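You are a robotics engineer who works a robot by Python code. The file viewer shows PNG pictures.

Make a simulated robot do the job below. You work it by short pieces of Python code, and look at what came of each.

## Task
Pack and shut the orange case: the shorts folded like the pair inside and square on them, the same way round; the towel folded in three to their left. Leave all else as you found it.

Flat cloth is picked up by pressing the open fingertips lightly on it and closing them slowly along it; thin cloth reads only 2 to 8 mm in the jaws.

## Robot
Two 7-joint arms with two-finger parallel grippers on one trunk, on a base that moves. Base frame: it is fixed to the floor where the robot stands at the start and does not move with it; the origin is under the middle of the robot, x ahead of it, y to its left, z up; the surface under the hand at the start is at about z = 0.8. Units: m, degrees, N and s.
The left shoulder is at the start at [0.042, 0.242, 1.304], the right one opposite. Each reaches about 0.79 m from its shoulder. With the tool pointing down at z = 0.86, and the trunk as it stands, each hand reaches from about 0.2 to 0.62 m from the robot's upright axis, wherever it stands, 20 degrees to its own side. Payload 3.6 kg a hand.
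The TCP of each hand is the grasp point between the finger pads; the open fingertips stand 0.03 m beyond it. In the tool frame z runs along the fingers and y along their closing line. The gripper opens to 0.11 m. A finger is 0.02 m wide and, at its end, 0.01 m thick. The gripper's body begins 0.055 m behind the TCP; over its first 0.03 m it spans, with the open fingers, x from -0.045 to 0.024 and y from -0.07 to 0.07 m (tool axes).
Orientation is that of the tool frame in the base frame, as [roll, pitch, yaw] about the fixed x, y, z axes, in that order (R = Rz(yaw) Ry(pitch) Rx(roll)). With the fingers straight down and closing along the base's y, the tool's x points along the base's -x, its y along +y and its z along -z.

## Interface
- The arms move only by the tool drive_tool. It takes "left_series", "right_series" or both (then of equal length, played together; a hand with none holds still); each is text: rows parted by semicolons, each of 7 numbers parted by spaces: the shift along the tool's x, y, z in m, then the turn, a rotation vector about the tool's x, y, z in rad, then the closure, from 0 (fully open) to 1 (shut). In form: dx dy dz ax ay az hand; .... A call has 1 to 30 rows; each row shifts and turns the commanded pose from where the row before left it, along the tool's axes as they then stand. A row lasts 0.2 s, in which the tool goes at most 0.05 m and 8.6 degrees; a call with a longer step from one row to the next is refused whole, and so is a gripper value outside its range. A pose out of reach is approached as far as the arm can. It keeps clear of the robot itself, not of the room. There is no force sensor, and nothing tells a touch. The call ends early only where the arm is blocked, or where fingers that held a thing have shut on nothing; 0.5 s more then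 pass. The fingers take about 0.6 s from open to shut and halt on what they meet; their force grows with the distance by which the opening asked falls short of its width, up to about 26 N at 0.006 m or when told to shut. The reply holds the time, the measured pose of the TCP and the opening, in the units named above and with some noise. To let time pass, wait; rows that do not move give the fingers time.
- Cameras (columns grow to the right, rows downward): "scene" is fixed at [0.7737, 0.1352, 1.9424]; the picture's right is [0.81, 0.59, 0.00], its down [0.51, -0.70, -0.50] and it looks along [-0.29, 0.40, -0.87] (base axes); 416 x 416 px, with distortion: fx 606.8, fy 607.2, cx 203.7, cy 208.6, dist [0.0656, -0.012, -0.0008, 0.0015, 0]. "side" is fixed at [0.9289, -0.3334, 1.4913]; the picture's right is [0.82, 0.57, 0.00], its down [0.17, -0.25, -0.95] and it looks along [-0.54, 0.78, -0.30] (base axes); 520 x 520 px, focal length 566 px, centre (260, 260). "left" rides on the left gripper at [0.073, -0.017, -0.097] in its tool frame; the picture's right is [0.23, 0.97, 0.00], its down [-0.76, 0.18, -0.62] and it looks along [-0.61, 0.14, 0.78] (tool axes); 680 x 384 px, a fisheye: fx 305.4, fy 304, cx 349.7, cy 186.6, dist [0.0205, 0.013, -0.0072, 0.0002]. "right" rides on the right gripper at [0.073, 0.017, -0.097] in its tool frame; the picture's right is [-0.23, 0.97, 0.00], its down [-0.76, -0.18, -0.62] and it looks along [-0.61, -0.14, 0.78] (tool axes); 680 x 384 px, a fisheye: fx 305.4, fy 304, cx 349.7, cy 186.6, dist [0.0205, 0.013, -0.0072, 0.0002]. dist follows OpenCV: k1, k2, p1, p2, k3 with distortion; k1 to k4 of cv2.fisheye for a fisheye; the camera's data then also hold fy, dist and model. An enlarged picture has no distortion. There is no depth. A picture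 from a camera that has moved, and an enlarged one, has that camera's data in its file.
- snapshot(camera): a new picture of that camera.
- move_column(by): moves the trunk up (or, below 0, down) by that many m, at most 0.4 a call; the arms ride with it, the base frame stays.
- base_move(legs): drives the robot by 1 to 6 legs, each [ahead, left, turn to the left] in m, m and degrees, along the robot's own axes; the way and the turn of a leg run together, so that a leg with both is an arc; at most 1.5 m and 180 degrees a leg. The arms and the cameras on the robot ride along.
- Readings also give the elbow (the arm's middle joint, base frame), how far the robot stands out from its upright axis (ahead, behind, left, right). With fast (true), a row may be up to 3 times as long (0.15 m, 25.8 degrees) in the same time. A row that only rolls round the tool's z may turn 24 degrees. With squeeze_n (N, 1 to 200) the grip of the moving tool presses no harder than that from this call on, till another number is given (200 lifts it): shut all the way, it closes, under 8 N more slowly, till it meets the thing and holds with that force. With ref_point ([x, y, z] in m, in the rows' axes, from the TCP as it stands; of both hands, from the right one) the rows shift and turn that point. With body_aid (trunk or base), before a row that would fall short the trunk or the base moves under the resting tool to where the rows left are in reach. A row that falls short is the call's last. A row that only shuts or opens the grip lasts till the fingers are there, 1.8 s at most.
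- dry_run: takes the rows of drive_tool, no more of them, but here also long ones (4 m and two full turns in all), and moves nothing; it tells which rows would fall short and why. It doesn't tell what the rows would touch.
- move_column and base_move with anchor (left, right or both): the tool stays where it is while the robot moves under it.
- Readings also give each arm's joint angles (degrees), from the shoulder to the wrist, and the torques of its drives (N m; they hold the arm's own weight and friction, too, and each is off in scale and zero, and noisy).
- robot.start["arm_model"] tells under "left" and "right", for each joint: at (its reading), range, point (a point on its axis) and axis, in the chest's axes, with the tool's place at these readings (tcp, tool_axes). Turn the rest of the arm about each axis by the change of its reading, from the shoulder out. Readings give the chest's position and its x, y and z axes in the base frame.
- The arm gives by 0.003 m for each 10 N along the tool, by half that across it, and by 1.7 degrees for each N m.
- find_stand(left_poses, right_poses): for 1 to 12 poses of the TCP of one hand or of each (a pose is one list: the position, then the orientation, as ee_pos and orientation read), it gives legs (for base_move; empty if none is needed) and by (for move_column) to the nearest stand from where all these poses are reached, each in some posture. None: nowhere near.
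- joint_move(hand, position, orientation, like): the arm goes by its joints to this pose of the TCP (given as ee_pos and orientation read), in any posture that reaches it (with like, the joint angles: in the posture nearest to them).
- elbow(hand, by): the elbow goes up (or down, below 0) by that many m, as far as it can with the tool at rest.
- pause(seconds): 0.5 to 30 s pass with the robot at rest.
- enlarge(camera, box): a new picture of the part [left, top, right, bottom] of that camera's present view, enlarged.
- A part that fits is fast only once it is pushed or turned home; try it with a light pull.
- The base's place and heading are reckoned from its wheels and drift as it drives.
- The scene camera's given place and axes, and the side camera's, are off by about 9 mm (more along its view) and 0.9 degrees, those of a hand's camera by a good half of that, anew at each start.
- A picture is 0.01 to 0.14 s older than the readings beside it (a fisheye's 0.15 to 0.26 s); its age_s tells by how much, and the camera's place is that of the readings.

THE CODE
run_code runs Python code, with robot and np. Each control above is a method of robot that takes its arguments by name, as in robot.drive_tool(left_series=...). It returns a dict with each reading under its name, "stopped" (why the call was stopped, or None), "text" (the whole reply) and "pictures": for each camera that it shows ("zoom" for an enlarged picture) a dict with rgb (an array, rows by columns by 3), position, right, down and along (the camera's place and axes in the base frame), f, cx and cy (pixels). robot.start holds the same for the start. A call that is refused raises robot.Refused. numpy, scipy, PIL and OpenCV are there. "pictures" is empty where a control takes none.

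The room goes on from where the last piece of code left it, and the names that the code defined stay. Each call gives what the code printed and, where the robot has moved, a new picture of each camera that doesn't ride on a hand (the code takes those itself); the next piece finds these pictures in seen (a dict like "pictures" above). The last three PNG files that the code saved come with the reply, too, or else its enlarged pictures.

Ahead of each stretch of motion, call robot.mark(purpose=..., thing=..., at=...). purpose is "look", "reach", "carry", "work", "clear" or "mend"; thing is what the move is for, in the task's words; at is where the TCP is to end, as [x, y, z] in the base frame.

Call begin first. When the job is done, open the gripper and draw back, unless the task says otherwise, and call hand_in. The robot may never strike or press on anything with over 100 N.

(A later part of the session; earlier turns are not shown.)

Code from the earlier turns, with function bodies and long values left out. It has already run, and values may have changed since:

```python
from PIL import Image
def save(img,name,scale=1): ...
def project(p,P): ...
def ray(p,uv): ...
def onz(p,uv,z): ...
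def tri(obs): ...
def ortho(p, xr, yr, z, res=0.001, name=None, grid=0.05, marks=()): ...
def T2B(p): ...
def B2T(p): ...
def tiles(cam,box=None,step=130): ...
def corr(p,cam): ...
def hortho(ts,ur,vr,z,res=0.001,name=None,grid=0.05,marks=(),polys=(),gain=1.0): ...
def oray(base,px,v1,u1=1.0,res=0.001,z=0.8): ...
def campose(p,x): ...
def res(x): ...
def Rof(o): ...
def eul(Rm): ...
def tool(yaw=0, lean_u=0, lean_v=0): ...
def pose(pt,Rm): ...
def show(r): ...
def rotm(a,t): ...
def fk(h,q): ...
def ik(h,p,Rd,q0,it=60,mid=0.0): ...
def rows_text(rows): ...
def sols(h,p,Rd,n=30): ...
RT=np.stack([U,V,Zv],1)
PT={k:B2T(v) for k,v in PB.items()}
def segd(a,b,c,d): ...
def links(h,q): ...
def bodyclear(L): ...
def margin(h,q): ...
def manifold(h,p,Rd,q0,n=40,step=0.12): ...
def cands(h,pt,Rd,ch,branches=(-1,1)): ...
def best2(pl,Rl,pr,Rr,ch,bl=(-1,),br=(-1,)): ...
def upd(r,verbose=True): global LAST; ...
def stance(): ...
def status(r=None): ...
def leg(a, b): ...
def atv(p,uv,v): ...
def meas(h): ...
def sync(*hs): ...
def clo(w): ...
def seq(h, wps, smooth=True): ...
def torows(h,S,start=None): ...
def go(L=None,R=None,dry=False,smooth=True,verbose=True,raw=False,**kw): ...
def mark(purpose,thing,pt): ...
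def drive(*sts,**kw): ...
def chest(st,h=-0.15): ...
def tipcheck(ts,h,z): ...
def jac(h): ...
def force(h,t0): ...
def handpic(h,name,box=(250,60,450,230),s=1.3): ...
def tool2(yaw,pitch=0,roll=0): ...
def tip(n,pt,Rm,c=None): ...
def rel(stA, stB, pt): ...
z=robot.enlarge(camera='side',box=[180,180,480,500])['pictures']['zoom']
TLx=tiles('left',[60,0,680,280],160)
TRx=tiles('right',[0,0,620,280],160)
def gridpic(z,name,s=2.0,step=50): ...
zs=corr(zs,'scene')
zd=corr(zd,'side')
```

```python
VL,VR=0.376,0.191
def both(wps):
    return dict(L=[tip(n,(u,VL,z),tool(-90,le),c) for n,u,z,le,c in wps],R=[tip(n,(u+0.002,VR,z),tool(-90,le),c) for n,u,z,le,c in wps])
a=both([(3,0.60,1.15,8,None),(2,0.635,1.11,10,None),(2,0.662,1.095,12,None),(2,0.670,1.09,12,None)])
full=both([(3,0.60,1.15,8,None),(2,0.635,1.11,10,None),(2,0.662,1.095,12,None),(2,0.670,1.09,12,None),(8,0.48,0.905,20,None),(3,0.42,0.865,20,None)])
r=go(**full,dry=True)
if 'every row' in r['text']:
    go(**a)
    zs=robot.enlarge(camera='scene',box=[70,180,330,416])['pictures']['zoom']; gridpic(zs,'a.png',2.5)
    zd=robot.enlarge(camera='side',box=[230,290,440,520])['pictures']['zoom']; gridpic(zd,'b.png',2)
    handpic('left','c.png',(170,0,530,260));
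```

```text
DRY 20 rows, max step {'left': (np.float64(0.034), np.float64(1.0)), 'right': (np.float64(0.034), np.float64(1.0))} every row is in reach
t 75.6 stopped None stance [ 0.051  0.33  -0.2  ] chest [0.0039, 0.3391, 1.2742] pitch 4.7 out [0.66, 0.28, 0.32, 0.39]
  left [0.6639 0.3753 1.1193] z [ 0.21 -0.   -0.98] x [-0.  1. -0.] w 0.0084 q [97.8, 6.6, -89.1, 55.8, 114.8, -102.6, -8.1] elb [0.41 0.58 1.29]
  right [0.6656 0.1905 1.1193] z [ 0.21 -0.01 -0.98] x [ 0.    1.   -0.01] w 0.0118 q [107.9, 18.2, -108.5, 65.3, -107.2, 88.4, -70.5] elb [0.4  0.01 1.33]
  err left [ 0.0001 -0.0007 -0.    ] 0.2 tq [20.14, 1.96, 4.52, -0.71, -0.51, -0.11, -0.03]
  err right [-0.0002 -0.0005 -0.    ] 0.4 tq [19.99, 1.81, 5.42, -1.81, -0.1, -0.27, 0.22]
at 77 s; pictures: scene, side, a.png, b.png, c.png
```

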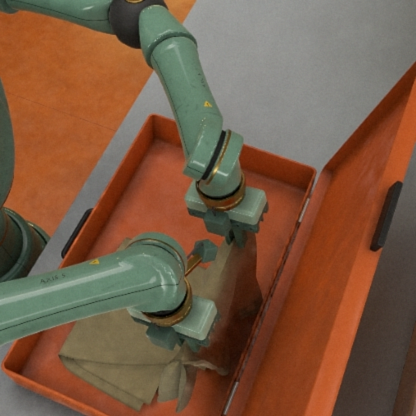

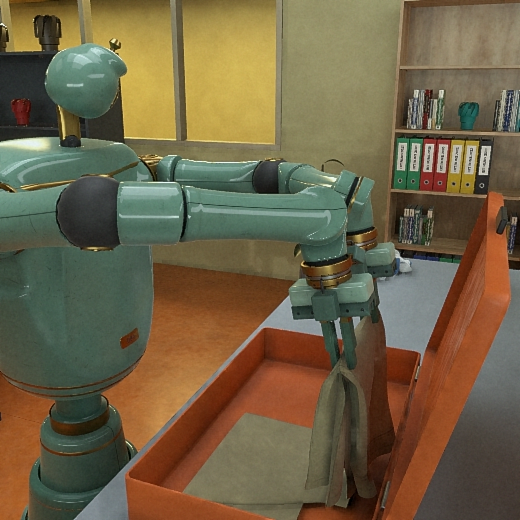

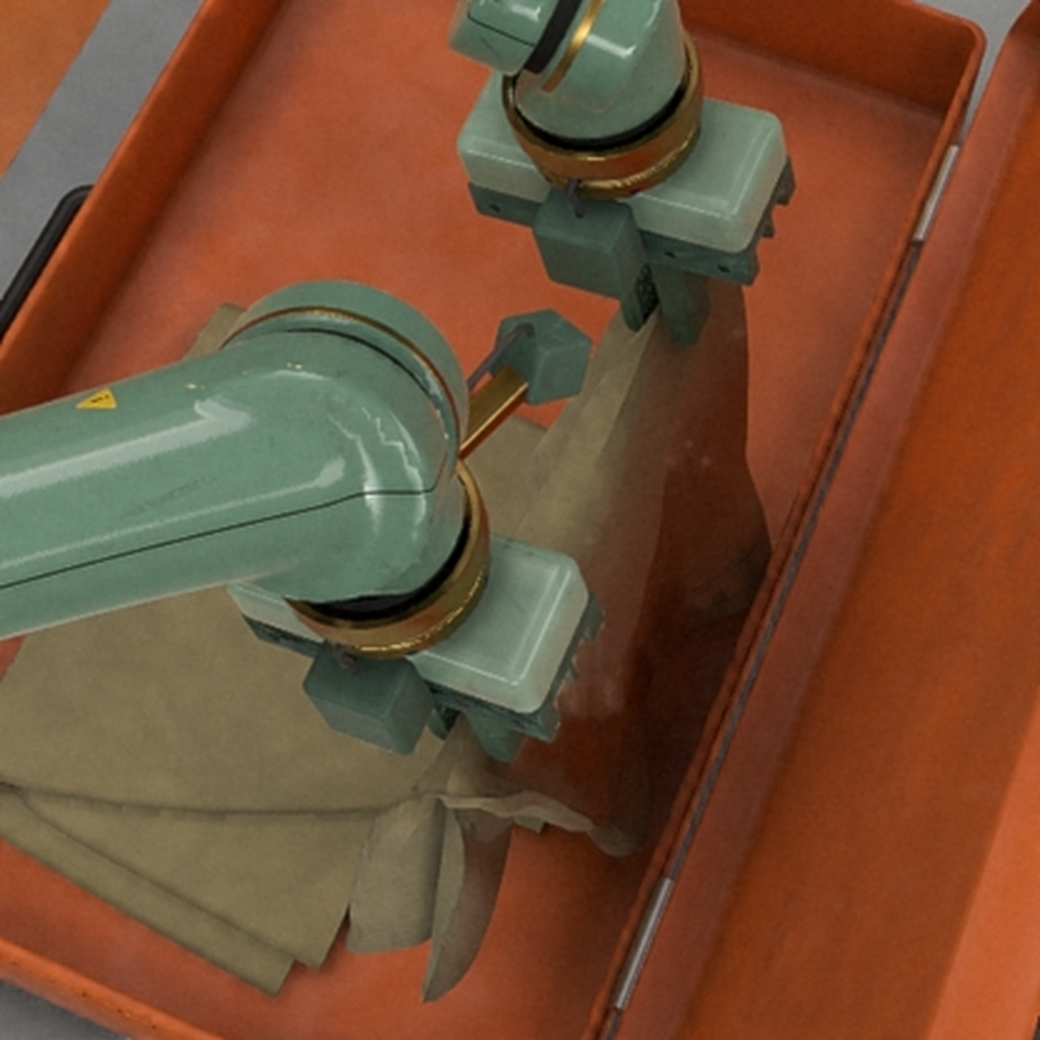

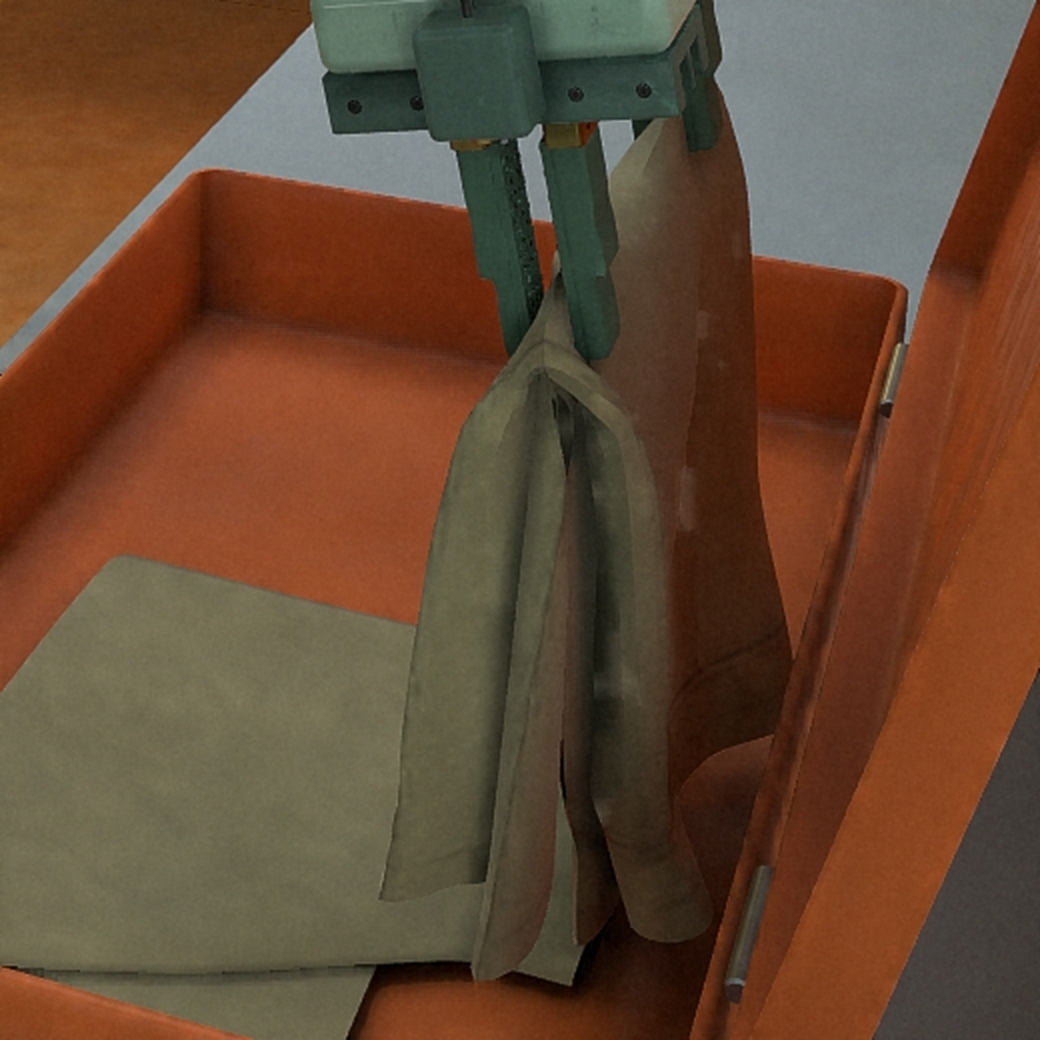

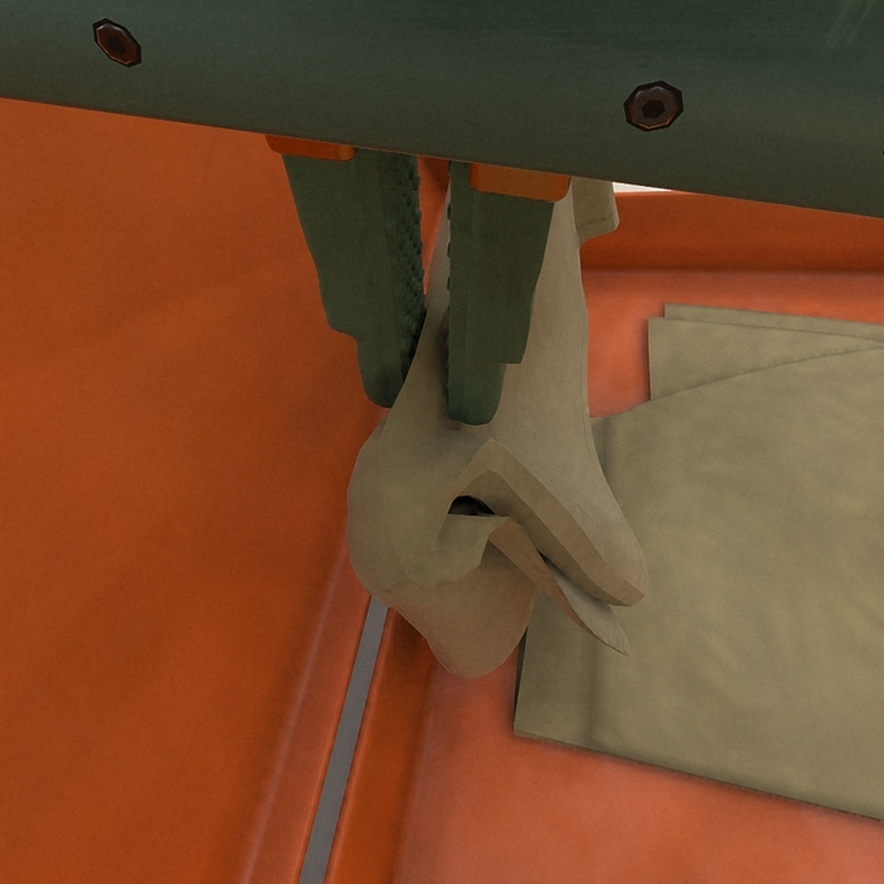

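```python
a=both([(1,0.575,1.003,15,None),(1,0.49,0.925,18,None),(1,0.46,0.897,20,None),(1,0.442,0.88,20,None),(1,0.432,0.872,20,None)])
go(**a,smooth=False,fast=True)
zs=robot.enlarge(camera='scene',box=[30,180,290,416])['pictures']['zoom']; gridpic(zs,'a.png',2.5)
zd=robot.enlarge(camera='side',box=[160,330,400,520])['pictures']['zoom']; gridpic(zd,'b.png',2)
handpic('left','c.png',(150,0,600,260));
```

```text
t 79.3 stopped None stance [ 0.051  0.33  -0.2  ] chest [0.0037, 0.3391, 1.2742] pitch 4.6 out [0.41, 0.28, 0.38, 0.46]
  left [0.4225 0.3755 0.9005] z [ 0.34  0.   -0.94] x [-0.  1.  0.] w 0.0083 q [77.3, 19.5, -110.9, 114.4, 71.4, -94.5, 45.4] elb [0.39 0.65 1.17]
  right [0.4241 0.19   0.9007] z [ 0.34 -0.   -0.94] x [ 0.  1. -0.] w 0.0113 q [88.1, 32.0, -124.5, 122.8, -161.8, 79.6, -4.3] elb [ 0.37 -0.06  1.23]
  err left [ 0.0008 -0.0005  0.0003] 0.1 tq [13.62, 1.0, 5.14, 1.56, -0.37, -0.26, -0.07]
  err right [ 0.0004 -0.001   0.0005] 0.1 tq [13.01, 1.46, 4.46, 2.08, -0.05, -0.05, 0.23]
at 79 s; pictures: scene, side, a.png, b.png, c.png
```

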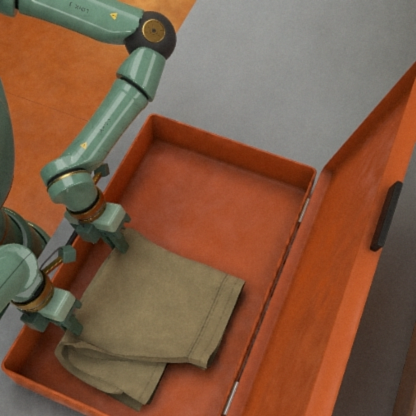

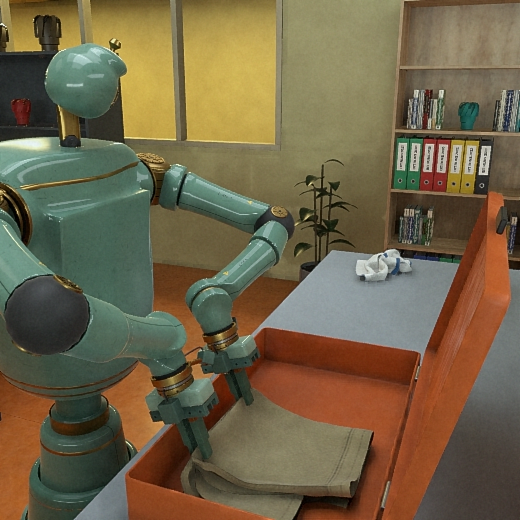

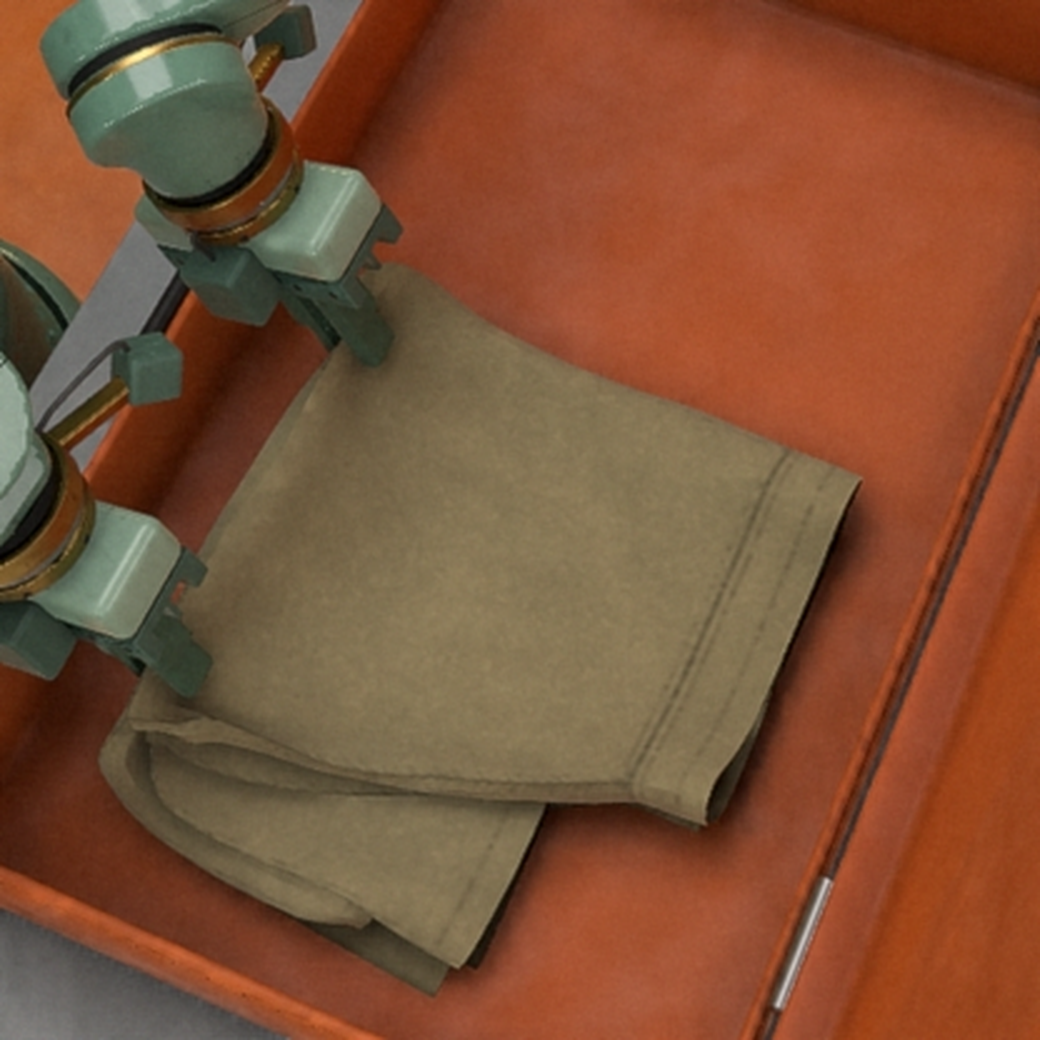

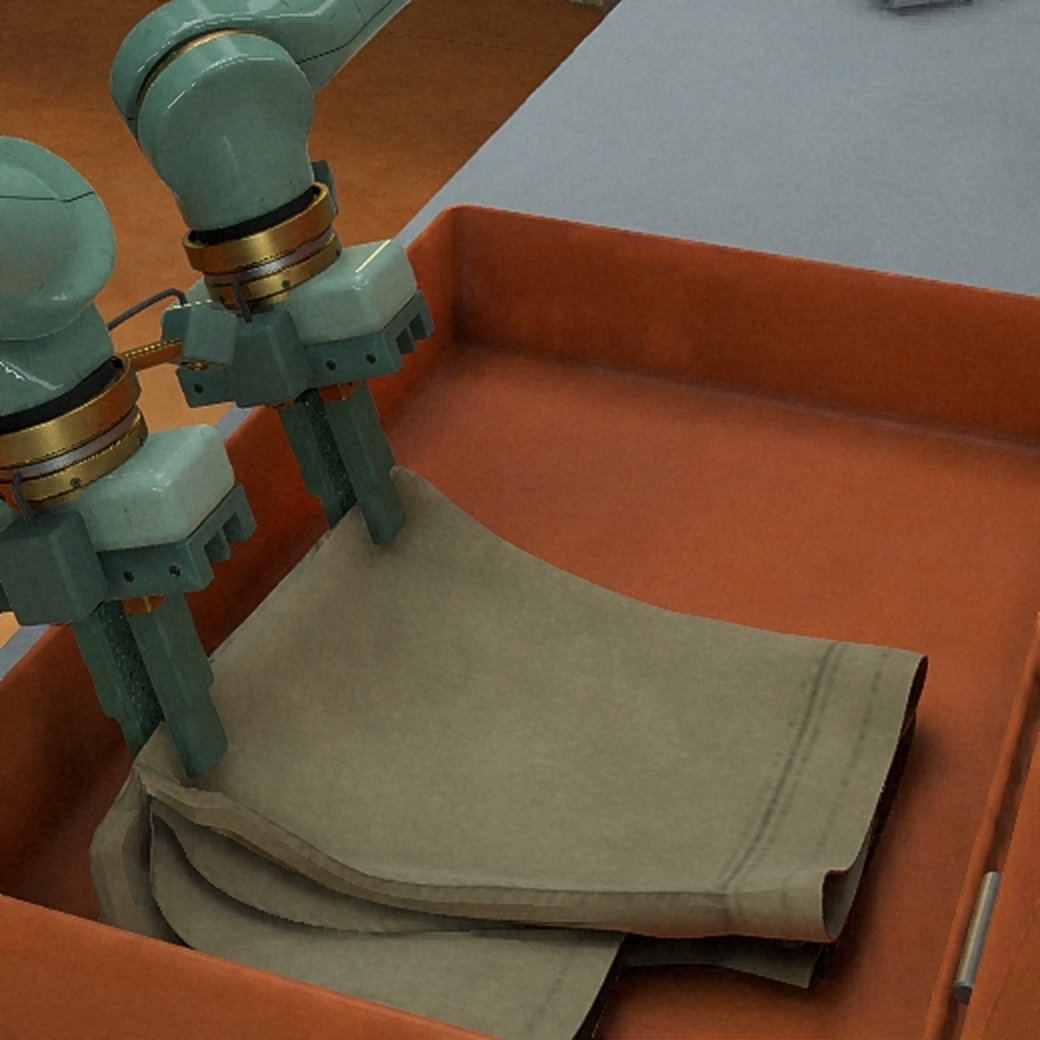

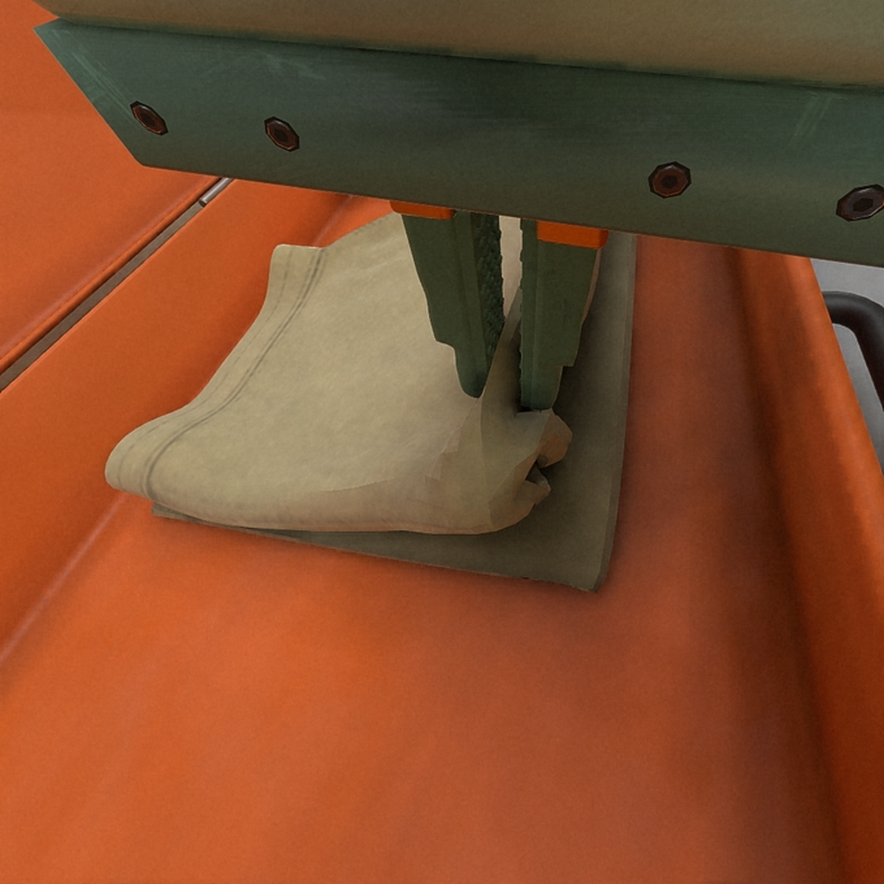

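```python
MODEL=[PT[k][:2] for k in('mfl','mwl','mwr')]+[(0.628,0.227),(0.597,0.21),PT['mlu'][:2],(0.585,0.131),PT['mll'][:2],(0.43,0.125),PT['mfr'][:2]]
hortho(tiles('scene',[30,200,290,416],90),(0.33,0.75),(0.05,0.5),0.832,0.0005,'a.png',polys=[MODEL])
zs=robot.enlarge(camera='scene',box=[50,330,170,416])['pictures']['zoom']; gridpic(zs,'b.png',2.5)
handpic('right','c.png',(100,0,560,280));
```

```text
at 79 s; pictures: a.png, b.png, c.png
```

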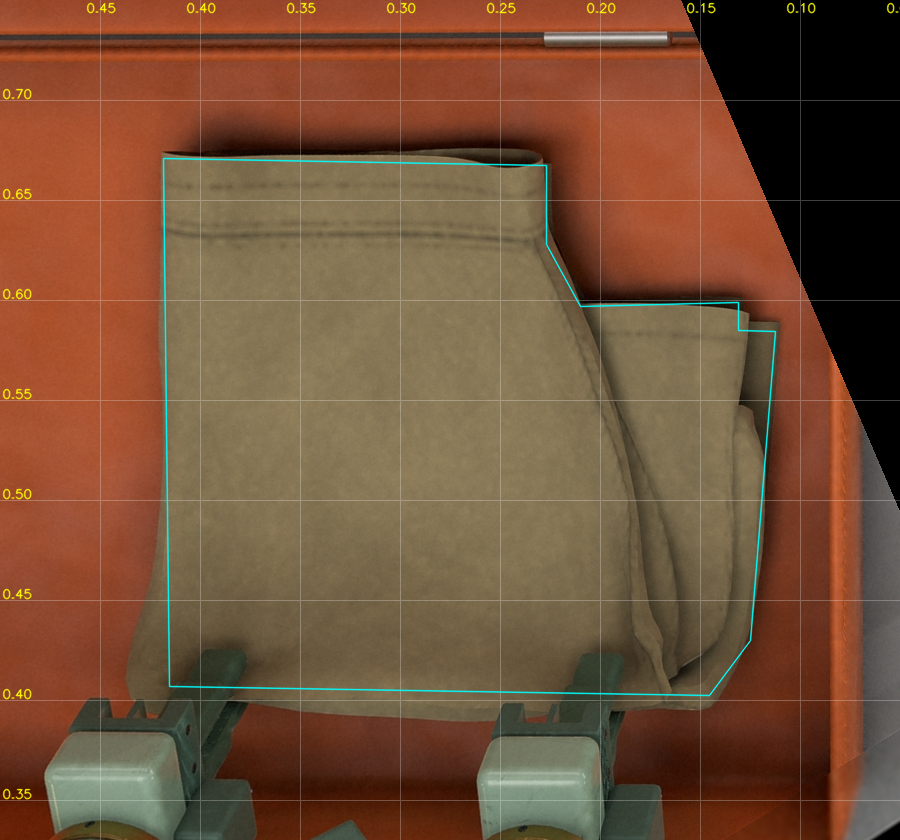

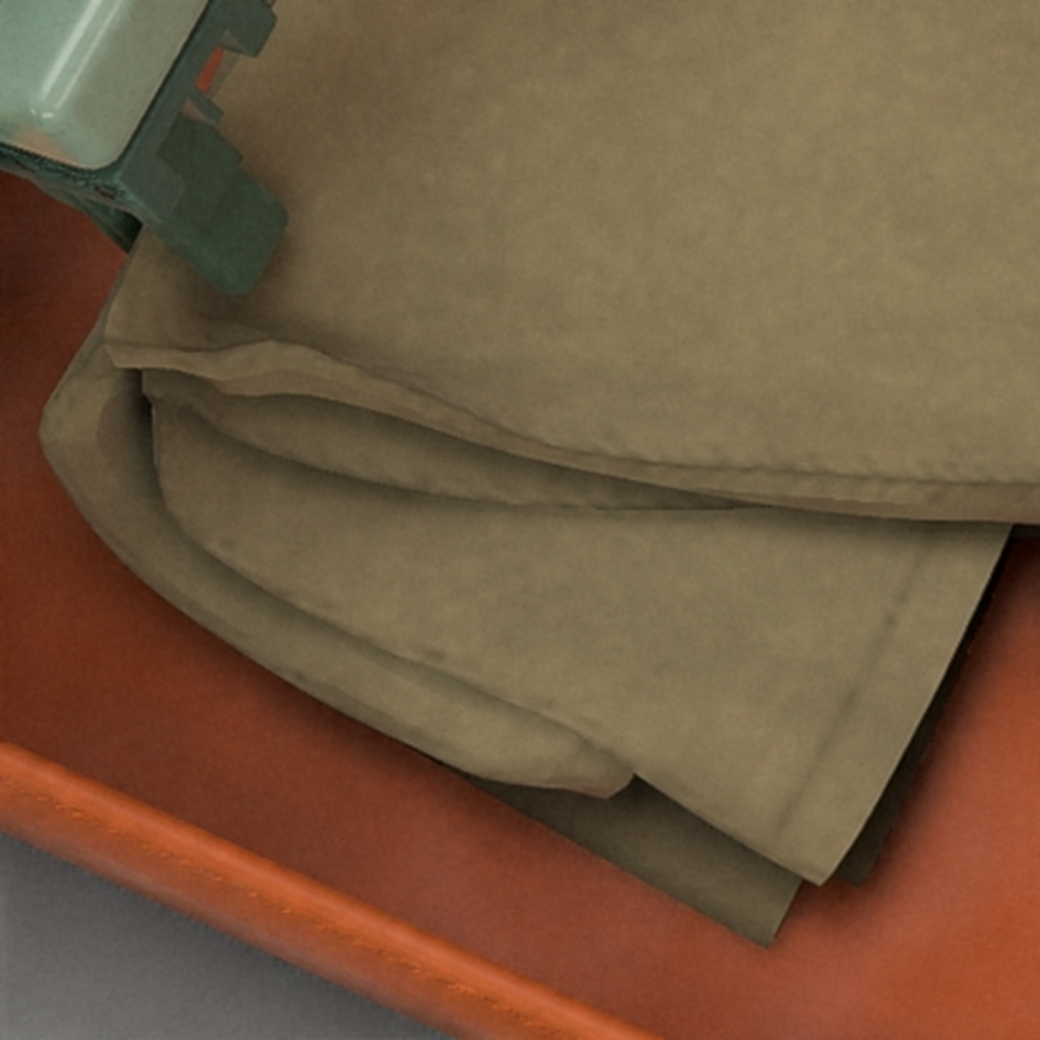

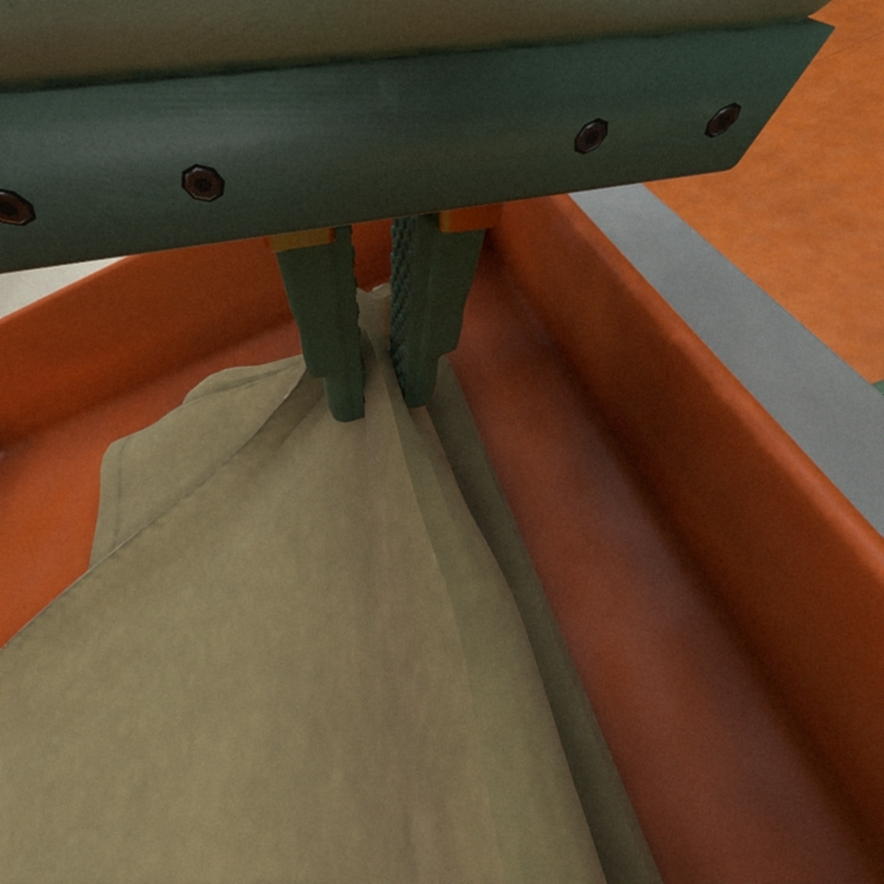

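```python
mark('mend','shorts',[0.415,0.376,0.895])
up=[(4,0.50,1.0,28,None),(3,0.58,1.105,35,None),(2,0.65,1.10,35,None),(2,0.672,1.085,35,None)]
rest=[(3,0.64,1.015,35,None),(3,0.54,0.995,35,None),(5,0.44,0.88,22,None)]
r=go(**both(up+rest),dry=True)
if 'every row' in r['text']:
    go(**both(up))
    zs=robot.enlarge(camera='scene',box=[70,180,330,416])['pictures']['zoom']; gridpic(zs,'a.png',2.5); zs=corr(zs,'scene')
    zd=robot.enlarge(camera='side',box=[230,290,440,520])['pictures']['zoom']; gridpic(zd,'b.png',2); zd=corr(zd,'side')
    handpic('left','c.png',(170,0,530,260));
```

```text
DRY 22 rows, max step {'left': (np.float64(0.043), np.float64(2.6)), 'right': (np.float64(0.043), np.float64(2.6))} every row is in reach
t 82.1 stopped None stance [ 0.051  0.33  -0.2  ] chest [0.0035, 0.3391, 1.2742] pitch 4.6 out [0.63, 0.28, 0.37, 0.44]
  left [0.6554 0.376  1.1098] z [ 0.58 -0.   -0.82] x [0. 1. 0.] w 0.0078 q [95.4, 16.8, -92.4, 84.2, 84.3, -90.2, 9.3] elb [0.41 0.63 1.28]
  right [0.6564 0.1911 1.1097] z [ 0.58 -0.   -0.82] x [-0.  1. -0.] w 0.0078 q [107.0, 28.4, -108.9, 92.0, -134.1, 73.5, -38.1] elb [ 0.38 -0.04  1.32]
  err left [0.0006 0.     0.0002] 0.1 tq [18.42, 1.52, 6.21, -0.62, -0.99, -0.25, 0.0]
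  err right [-0.0004  0.0001  0.0001] 0.2 tq [17.91, 1.61, 6.39, -1.14, -0.54, -0.43, 0.29]
at 84 s; pictures: scene, side, a.png, b.png, c.png
```

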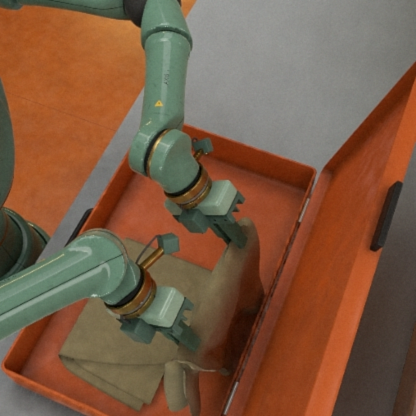

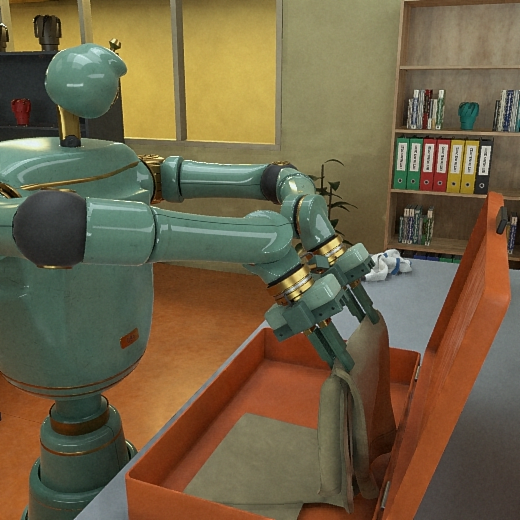

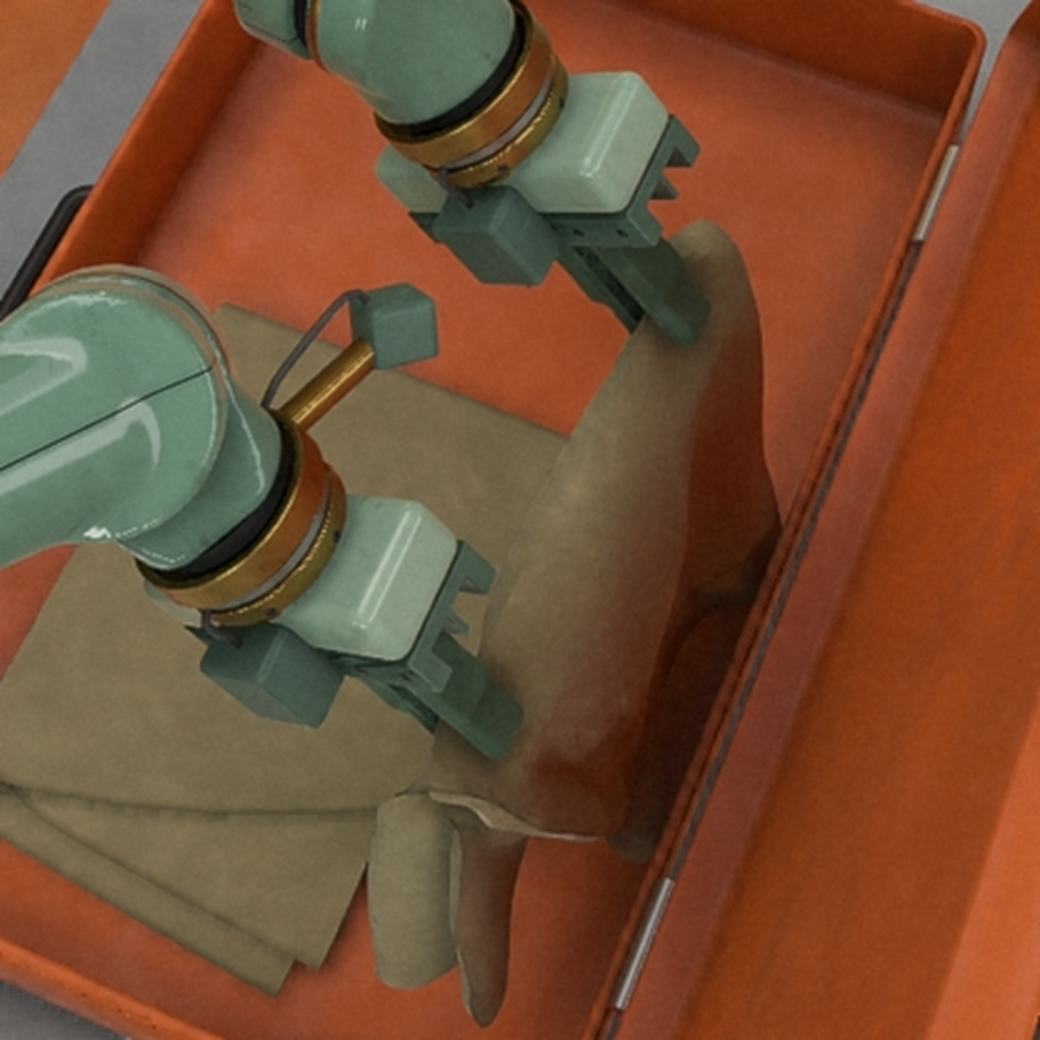

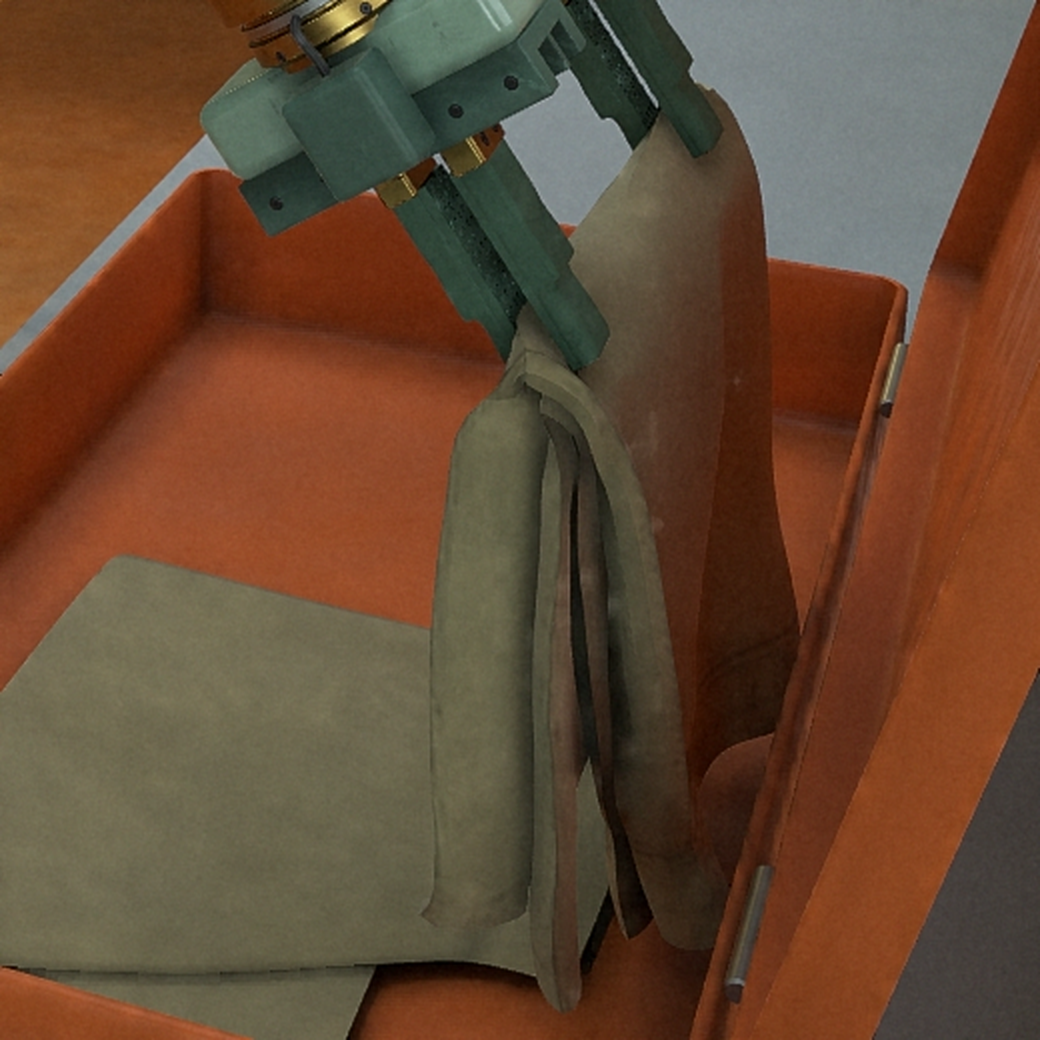

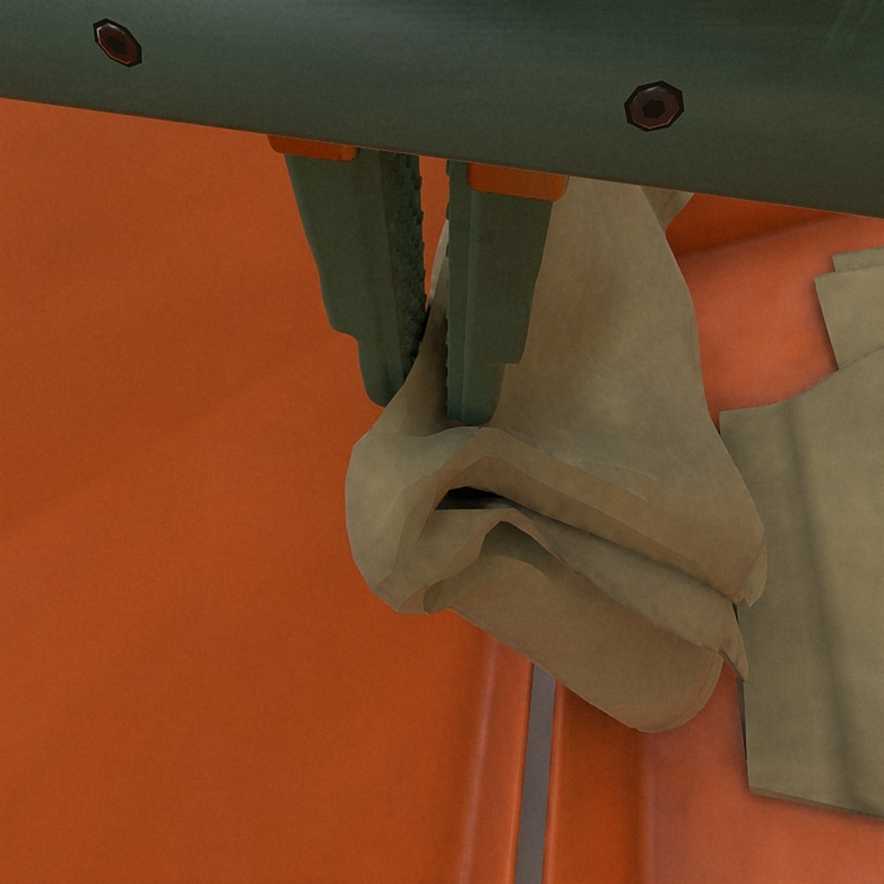

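```python
for nm,a,b in [('outer leg corner',(379,975),(421,914)),('outer leg mid',(410,989),(475,926)),('inner leg',(487,1027),(565,1012)),('waist top',(640,860),(690,948)),('R far tip',(500,757),(585,368))]:
    X,e=tri([(zs,np.array(a)/2.5),(zd,np.array(b)/2)]); print(nm,B2T(X).round(3),np.round(e,4))
P,Rm=meas('right'); print(P+RT.T@Rm@np.array([0,0.009,0.03]))
```

```text
outer leg corner [0.641 0.122 0.923] [0.0002 0.0002]
outer leg mid [0.657 0.122 0.924] [0.0016 0.0016]
inner leg [0.688 0.125 0.898] [0. 0.]
waist top [0.714 0.226 0.849] [0.0037 0.0037]
R far tip [0.673 0.179 1.096] [0.0002 0.0002]
[0.68098708 0.19113685 1.09033059]
at 84 s; pictures: none, as the robot has not moved
```

```python
a=both([(1,0.660,1.06,35,None),(2,0.612,0.998,35,None),(1,0.570,0.979,35,None),(1,0.525,0.968,34,None),(1,0.487,0.950,31,None),(2,0.448,0.898,24,None),(2,0.434,0.874,20,None)])
go(**a,smooth=False)
hortho(tiles('scene',[30,200,290,416],90),(0.33,0.75),(0.05,0.5),0.832,0.0005,'a.png',polys=[MODEL])
zs=robot.enlarge(camera='scene',box=[50,330,170,416])['pictures']['zoom']; gridpic(zs,'b.png',2.5)
zd=robot.enlarge(camera='side',box=[160,330,400,520])['pictures']['zoom']; gridpic(zd,'c.png',2)
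```

```text
t 87.6 stopped None stance [ 0.051  0.33  -0.2  ] chest [0.0038, 0.3388, 1.2734] pitch 4.7 out [0.41, 0.28, 0.39, 0.46]
  left [0.424  0.3761 0.9018] z [ 0.35 -0.   -0.94] x [0. 1. 0.] w 0.0077 q [75.8, 20.3, -109.0, 114.6, 71.4, -96.2, 44.5] elb [0.39 0.65 1.17]
  right [0.4253 0.1904 0.9023] z [ 0.35  0.   -0.94] x [0. 1. 0.] w 0.0076 q [88.7, 32.0, -124.8, 123.0, -161.7, 79.3, -3.9] elb [ 0.37 -0.06  1.23]
  err left [ 0.0003  0.0001 -0.0004] 0.3 tq [13.4, 0.79, 4.92, 1.97, -0.39, -0.26, -0.07]
  err right [-0.0004 -0.0006  0.0001] 0.3 tq [13.02, 1.73, 4.34, 2.34, 0.01, -0.04, 0.24]
at 88 s; pictures: scene, side, a.png, b.png, c.png
```

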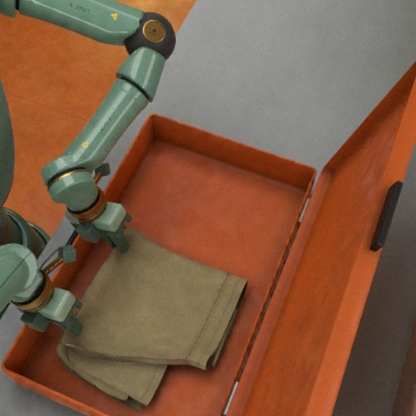

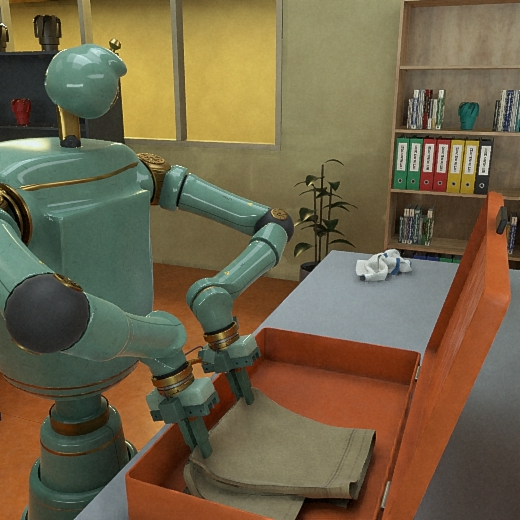

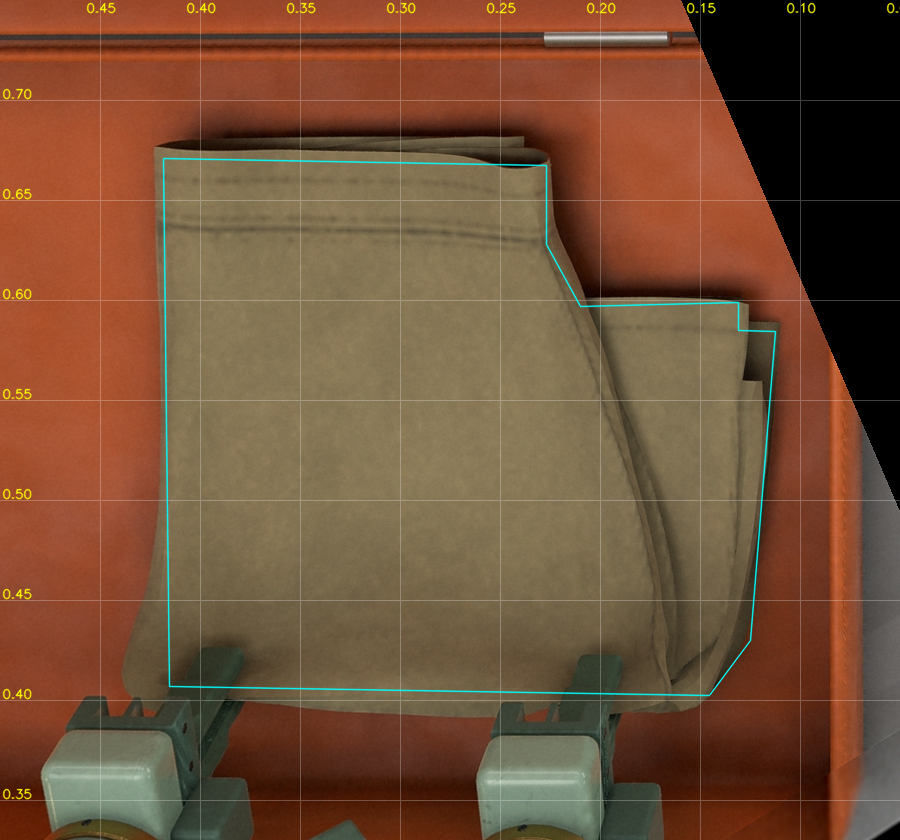

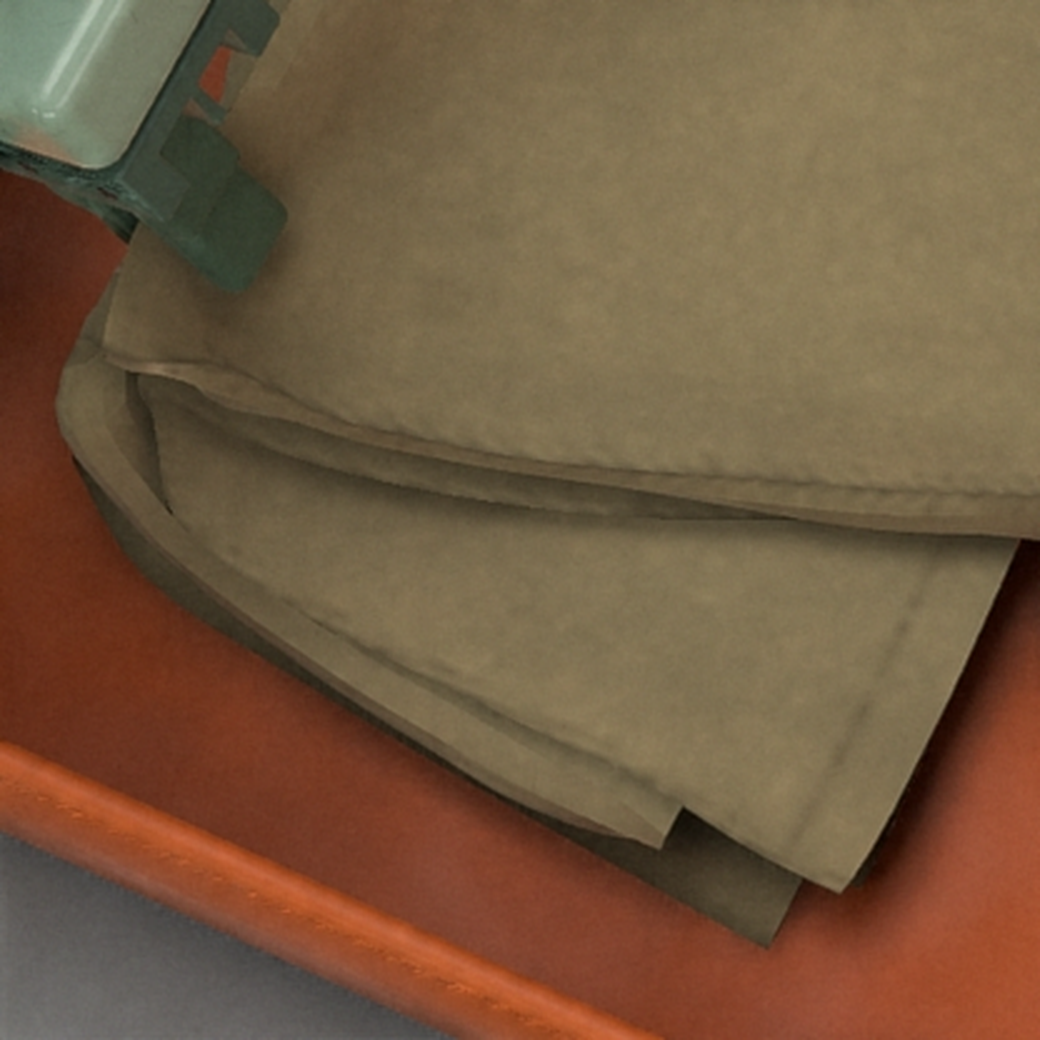

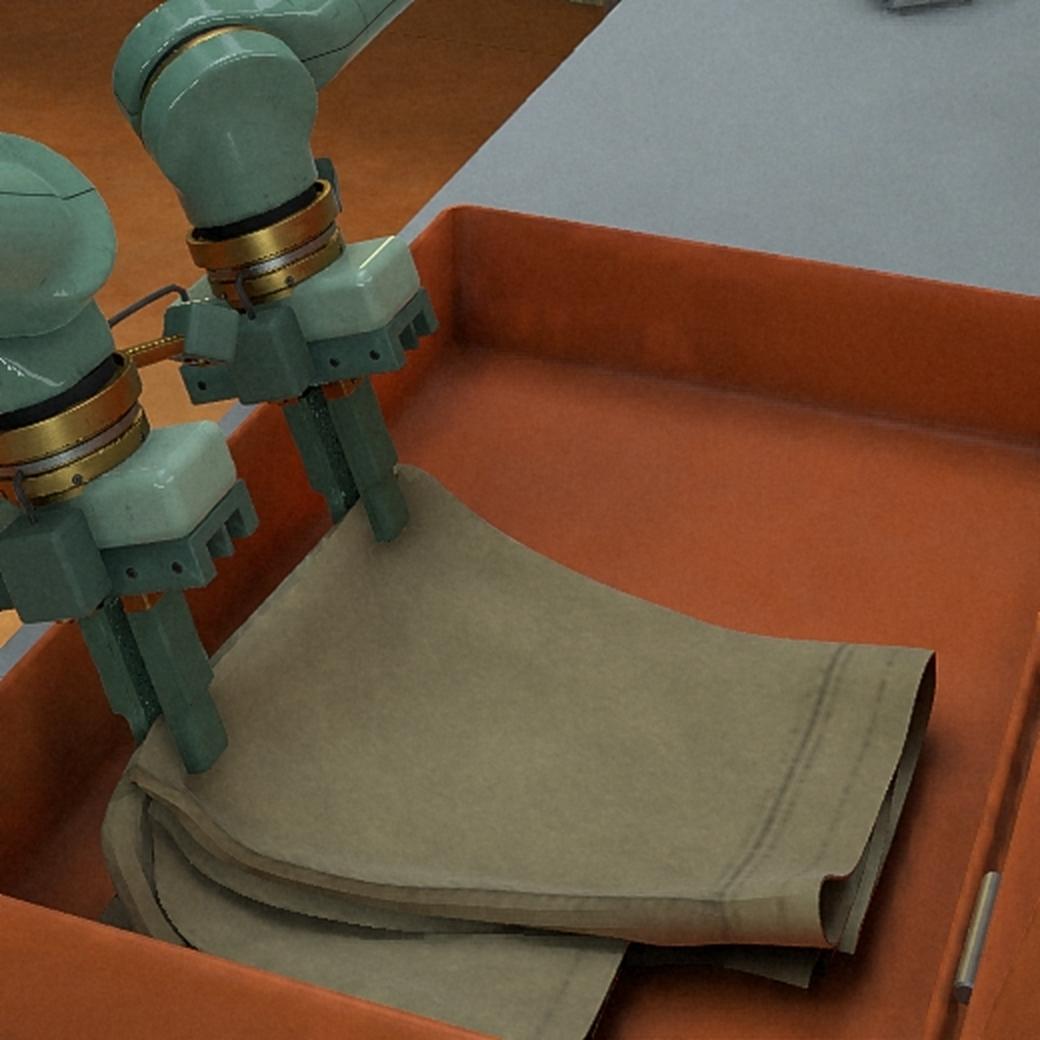

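```python
mark('carry','shorts',[0.415,0.376,0.882])
go(**both([(3,0.421,0.853,14,None)]))
mark('clear','shorts',[0.43,0.376,1.0])
a=both([(3,0.418,0.855,14,clo(0.04)),(2,0.416,0.895,14,None),(3,0.44,0.99,8,None)])
go(**a)
hortho(tiles('scene',[30,200,290,416],90),(0.33,0.75),(0.05,0.5),0.832,0.0005,'a.png',polys=[MODEL])
zd=robot.enlarge(camera='side',box=[160,330,400,520])['pictures']['zoom']; gridpic(zd,'b.png',2)
handpic('left','c.png',(170,0,560,260));
```

```text
t 89.0 stopped None stance [ 0.051  0.33  -0.2  ] chest [0.0038, 0.339, 1.2734] pitch 4.7 out [0.4, 0.28, 0.39, 0.46]
  left [0.4144 0.3759 0.8827] z [ 0.25 -0.   -0.97] x [0. 1. 0.] w 0.0076 q [74.0, 20.2, -108.5, 111.3, 74.7, -92.3, 39.5] elb [0.38 0.65 1.16]
  right [0.4152 0.1907 0.8821] z [ 0.24 -0.   -0.97] x [ 0.  1. -0.] w 0.0073 q [86.4, 31.6, -123.9, 119.3, -154.5, 75.8, -7.5] elb [ 0.37 -0.06  1.22]
  err left [ 0.0006 -0.0001  0.0006] 0.2 tq [12.98, 0.59, 4.76, 2.35, -0.25, -0.16, -0.01]
  err right [-0.0005 -0.0003 -0.    ] 0.2 tq [12.86, 0.92, 4.6, 2.25, 0.09, -0.1, 0.24]
t 91.5 stopped None stance [ 0.051  0.33  -0.2  ] chest [0.0037, 0.3389, 1.2733] pitch 4.7 out [0.43, 0.28, 0.39, 0.48]
  left [0.4365 0.3759 1.0196] z [ 0.14  0.   -0.99] x [0. 1. 0.] w 0.0403 q [92.0, 22.4, -99.4, 115.6, 105.7, -99.2, 35.7] elb [0.4  0.66 1.25]
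  right [0.4375 0.1906 1.0202] z [ 0.14 -0.   -0.99] x [0. 1. 0.] w 0.0405 q [105.1, 36.1, -114.7, 123.9, -125.4, 82.6, -24.6] elb [ 0.36 -0.08  1.31]
  err left [ 0.0007 -0.0001 -0.0001] 0.2 tq [13.82, 0.36, 5.53, -0.21, -0.39, -0.06, 0.07]
  err right [-0.0004 -0.0004  0.0005] 0.1 tq [12.86, 0.14, 5.34, 0.24, -0.03, -0.22, 0.28]
at 92 s; pictures: scene, side, a.png, b.png, c.png
```

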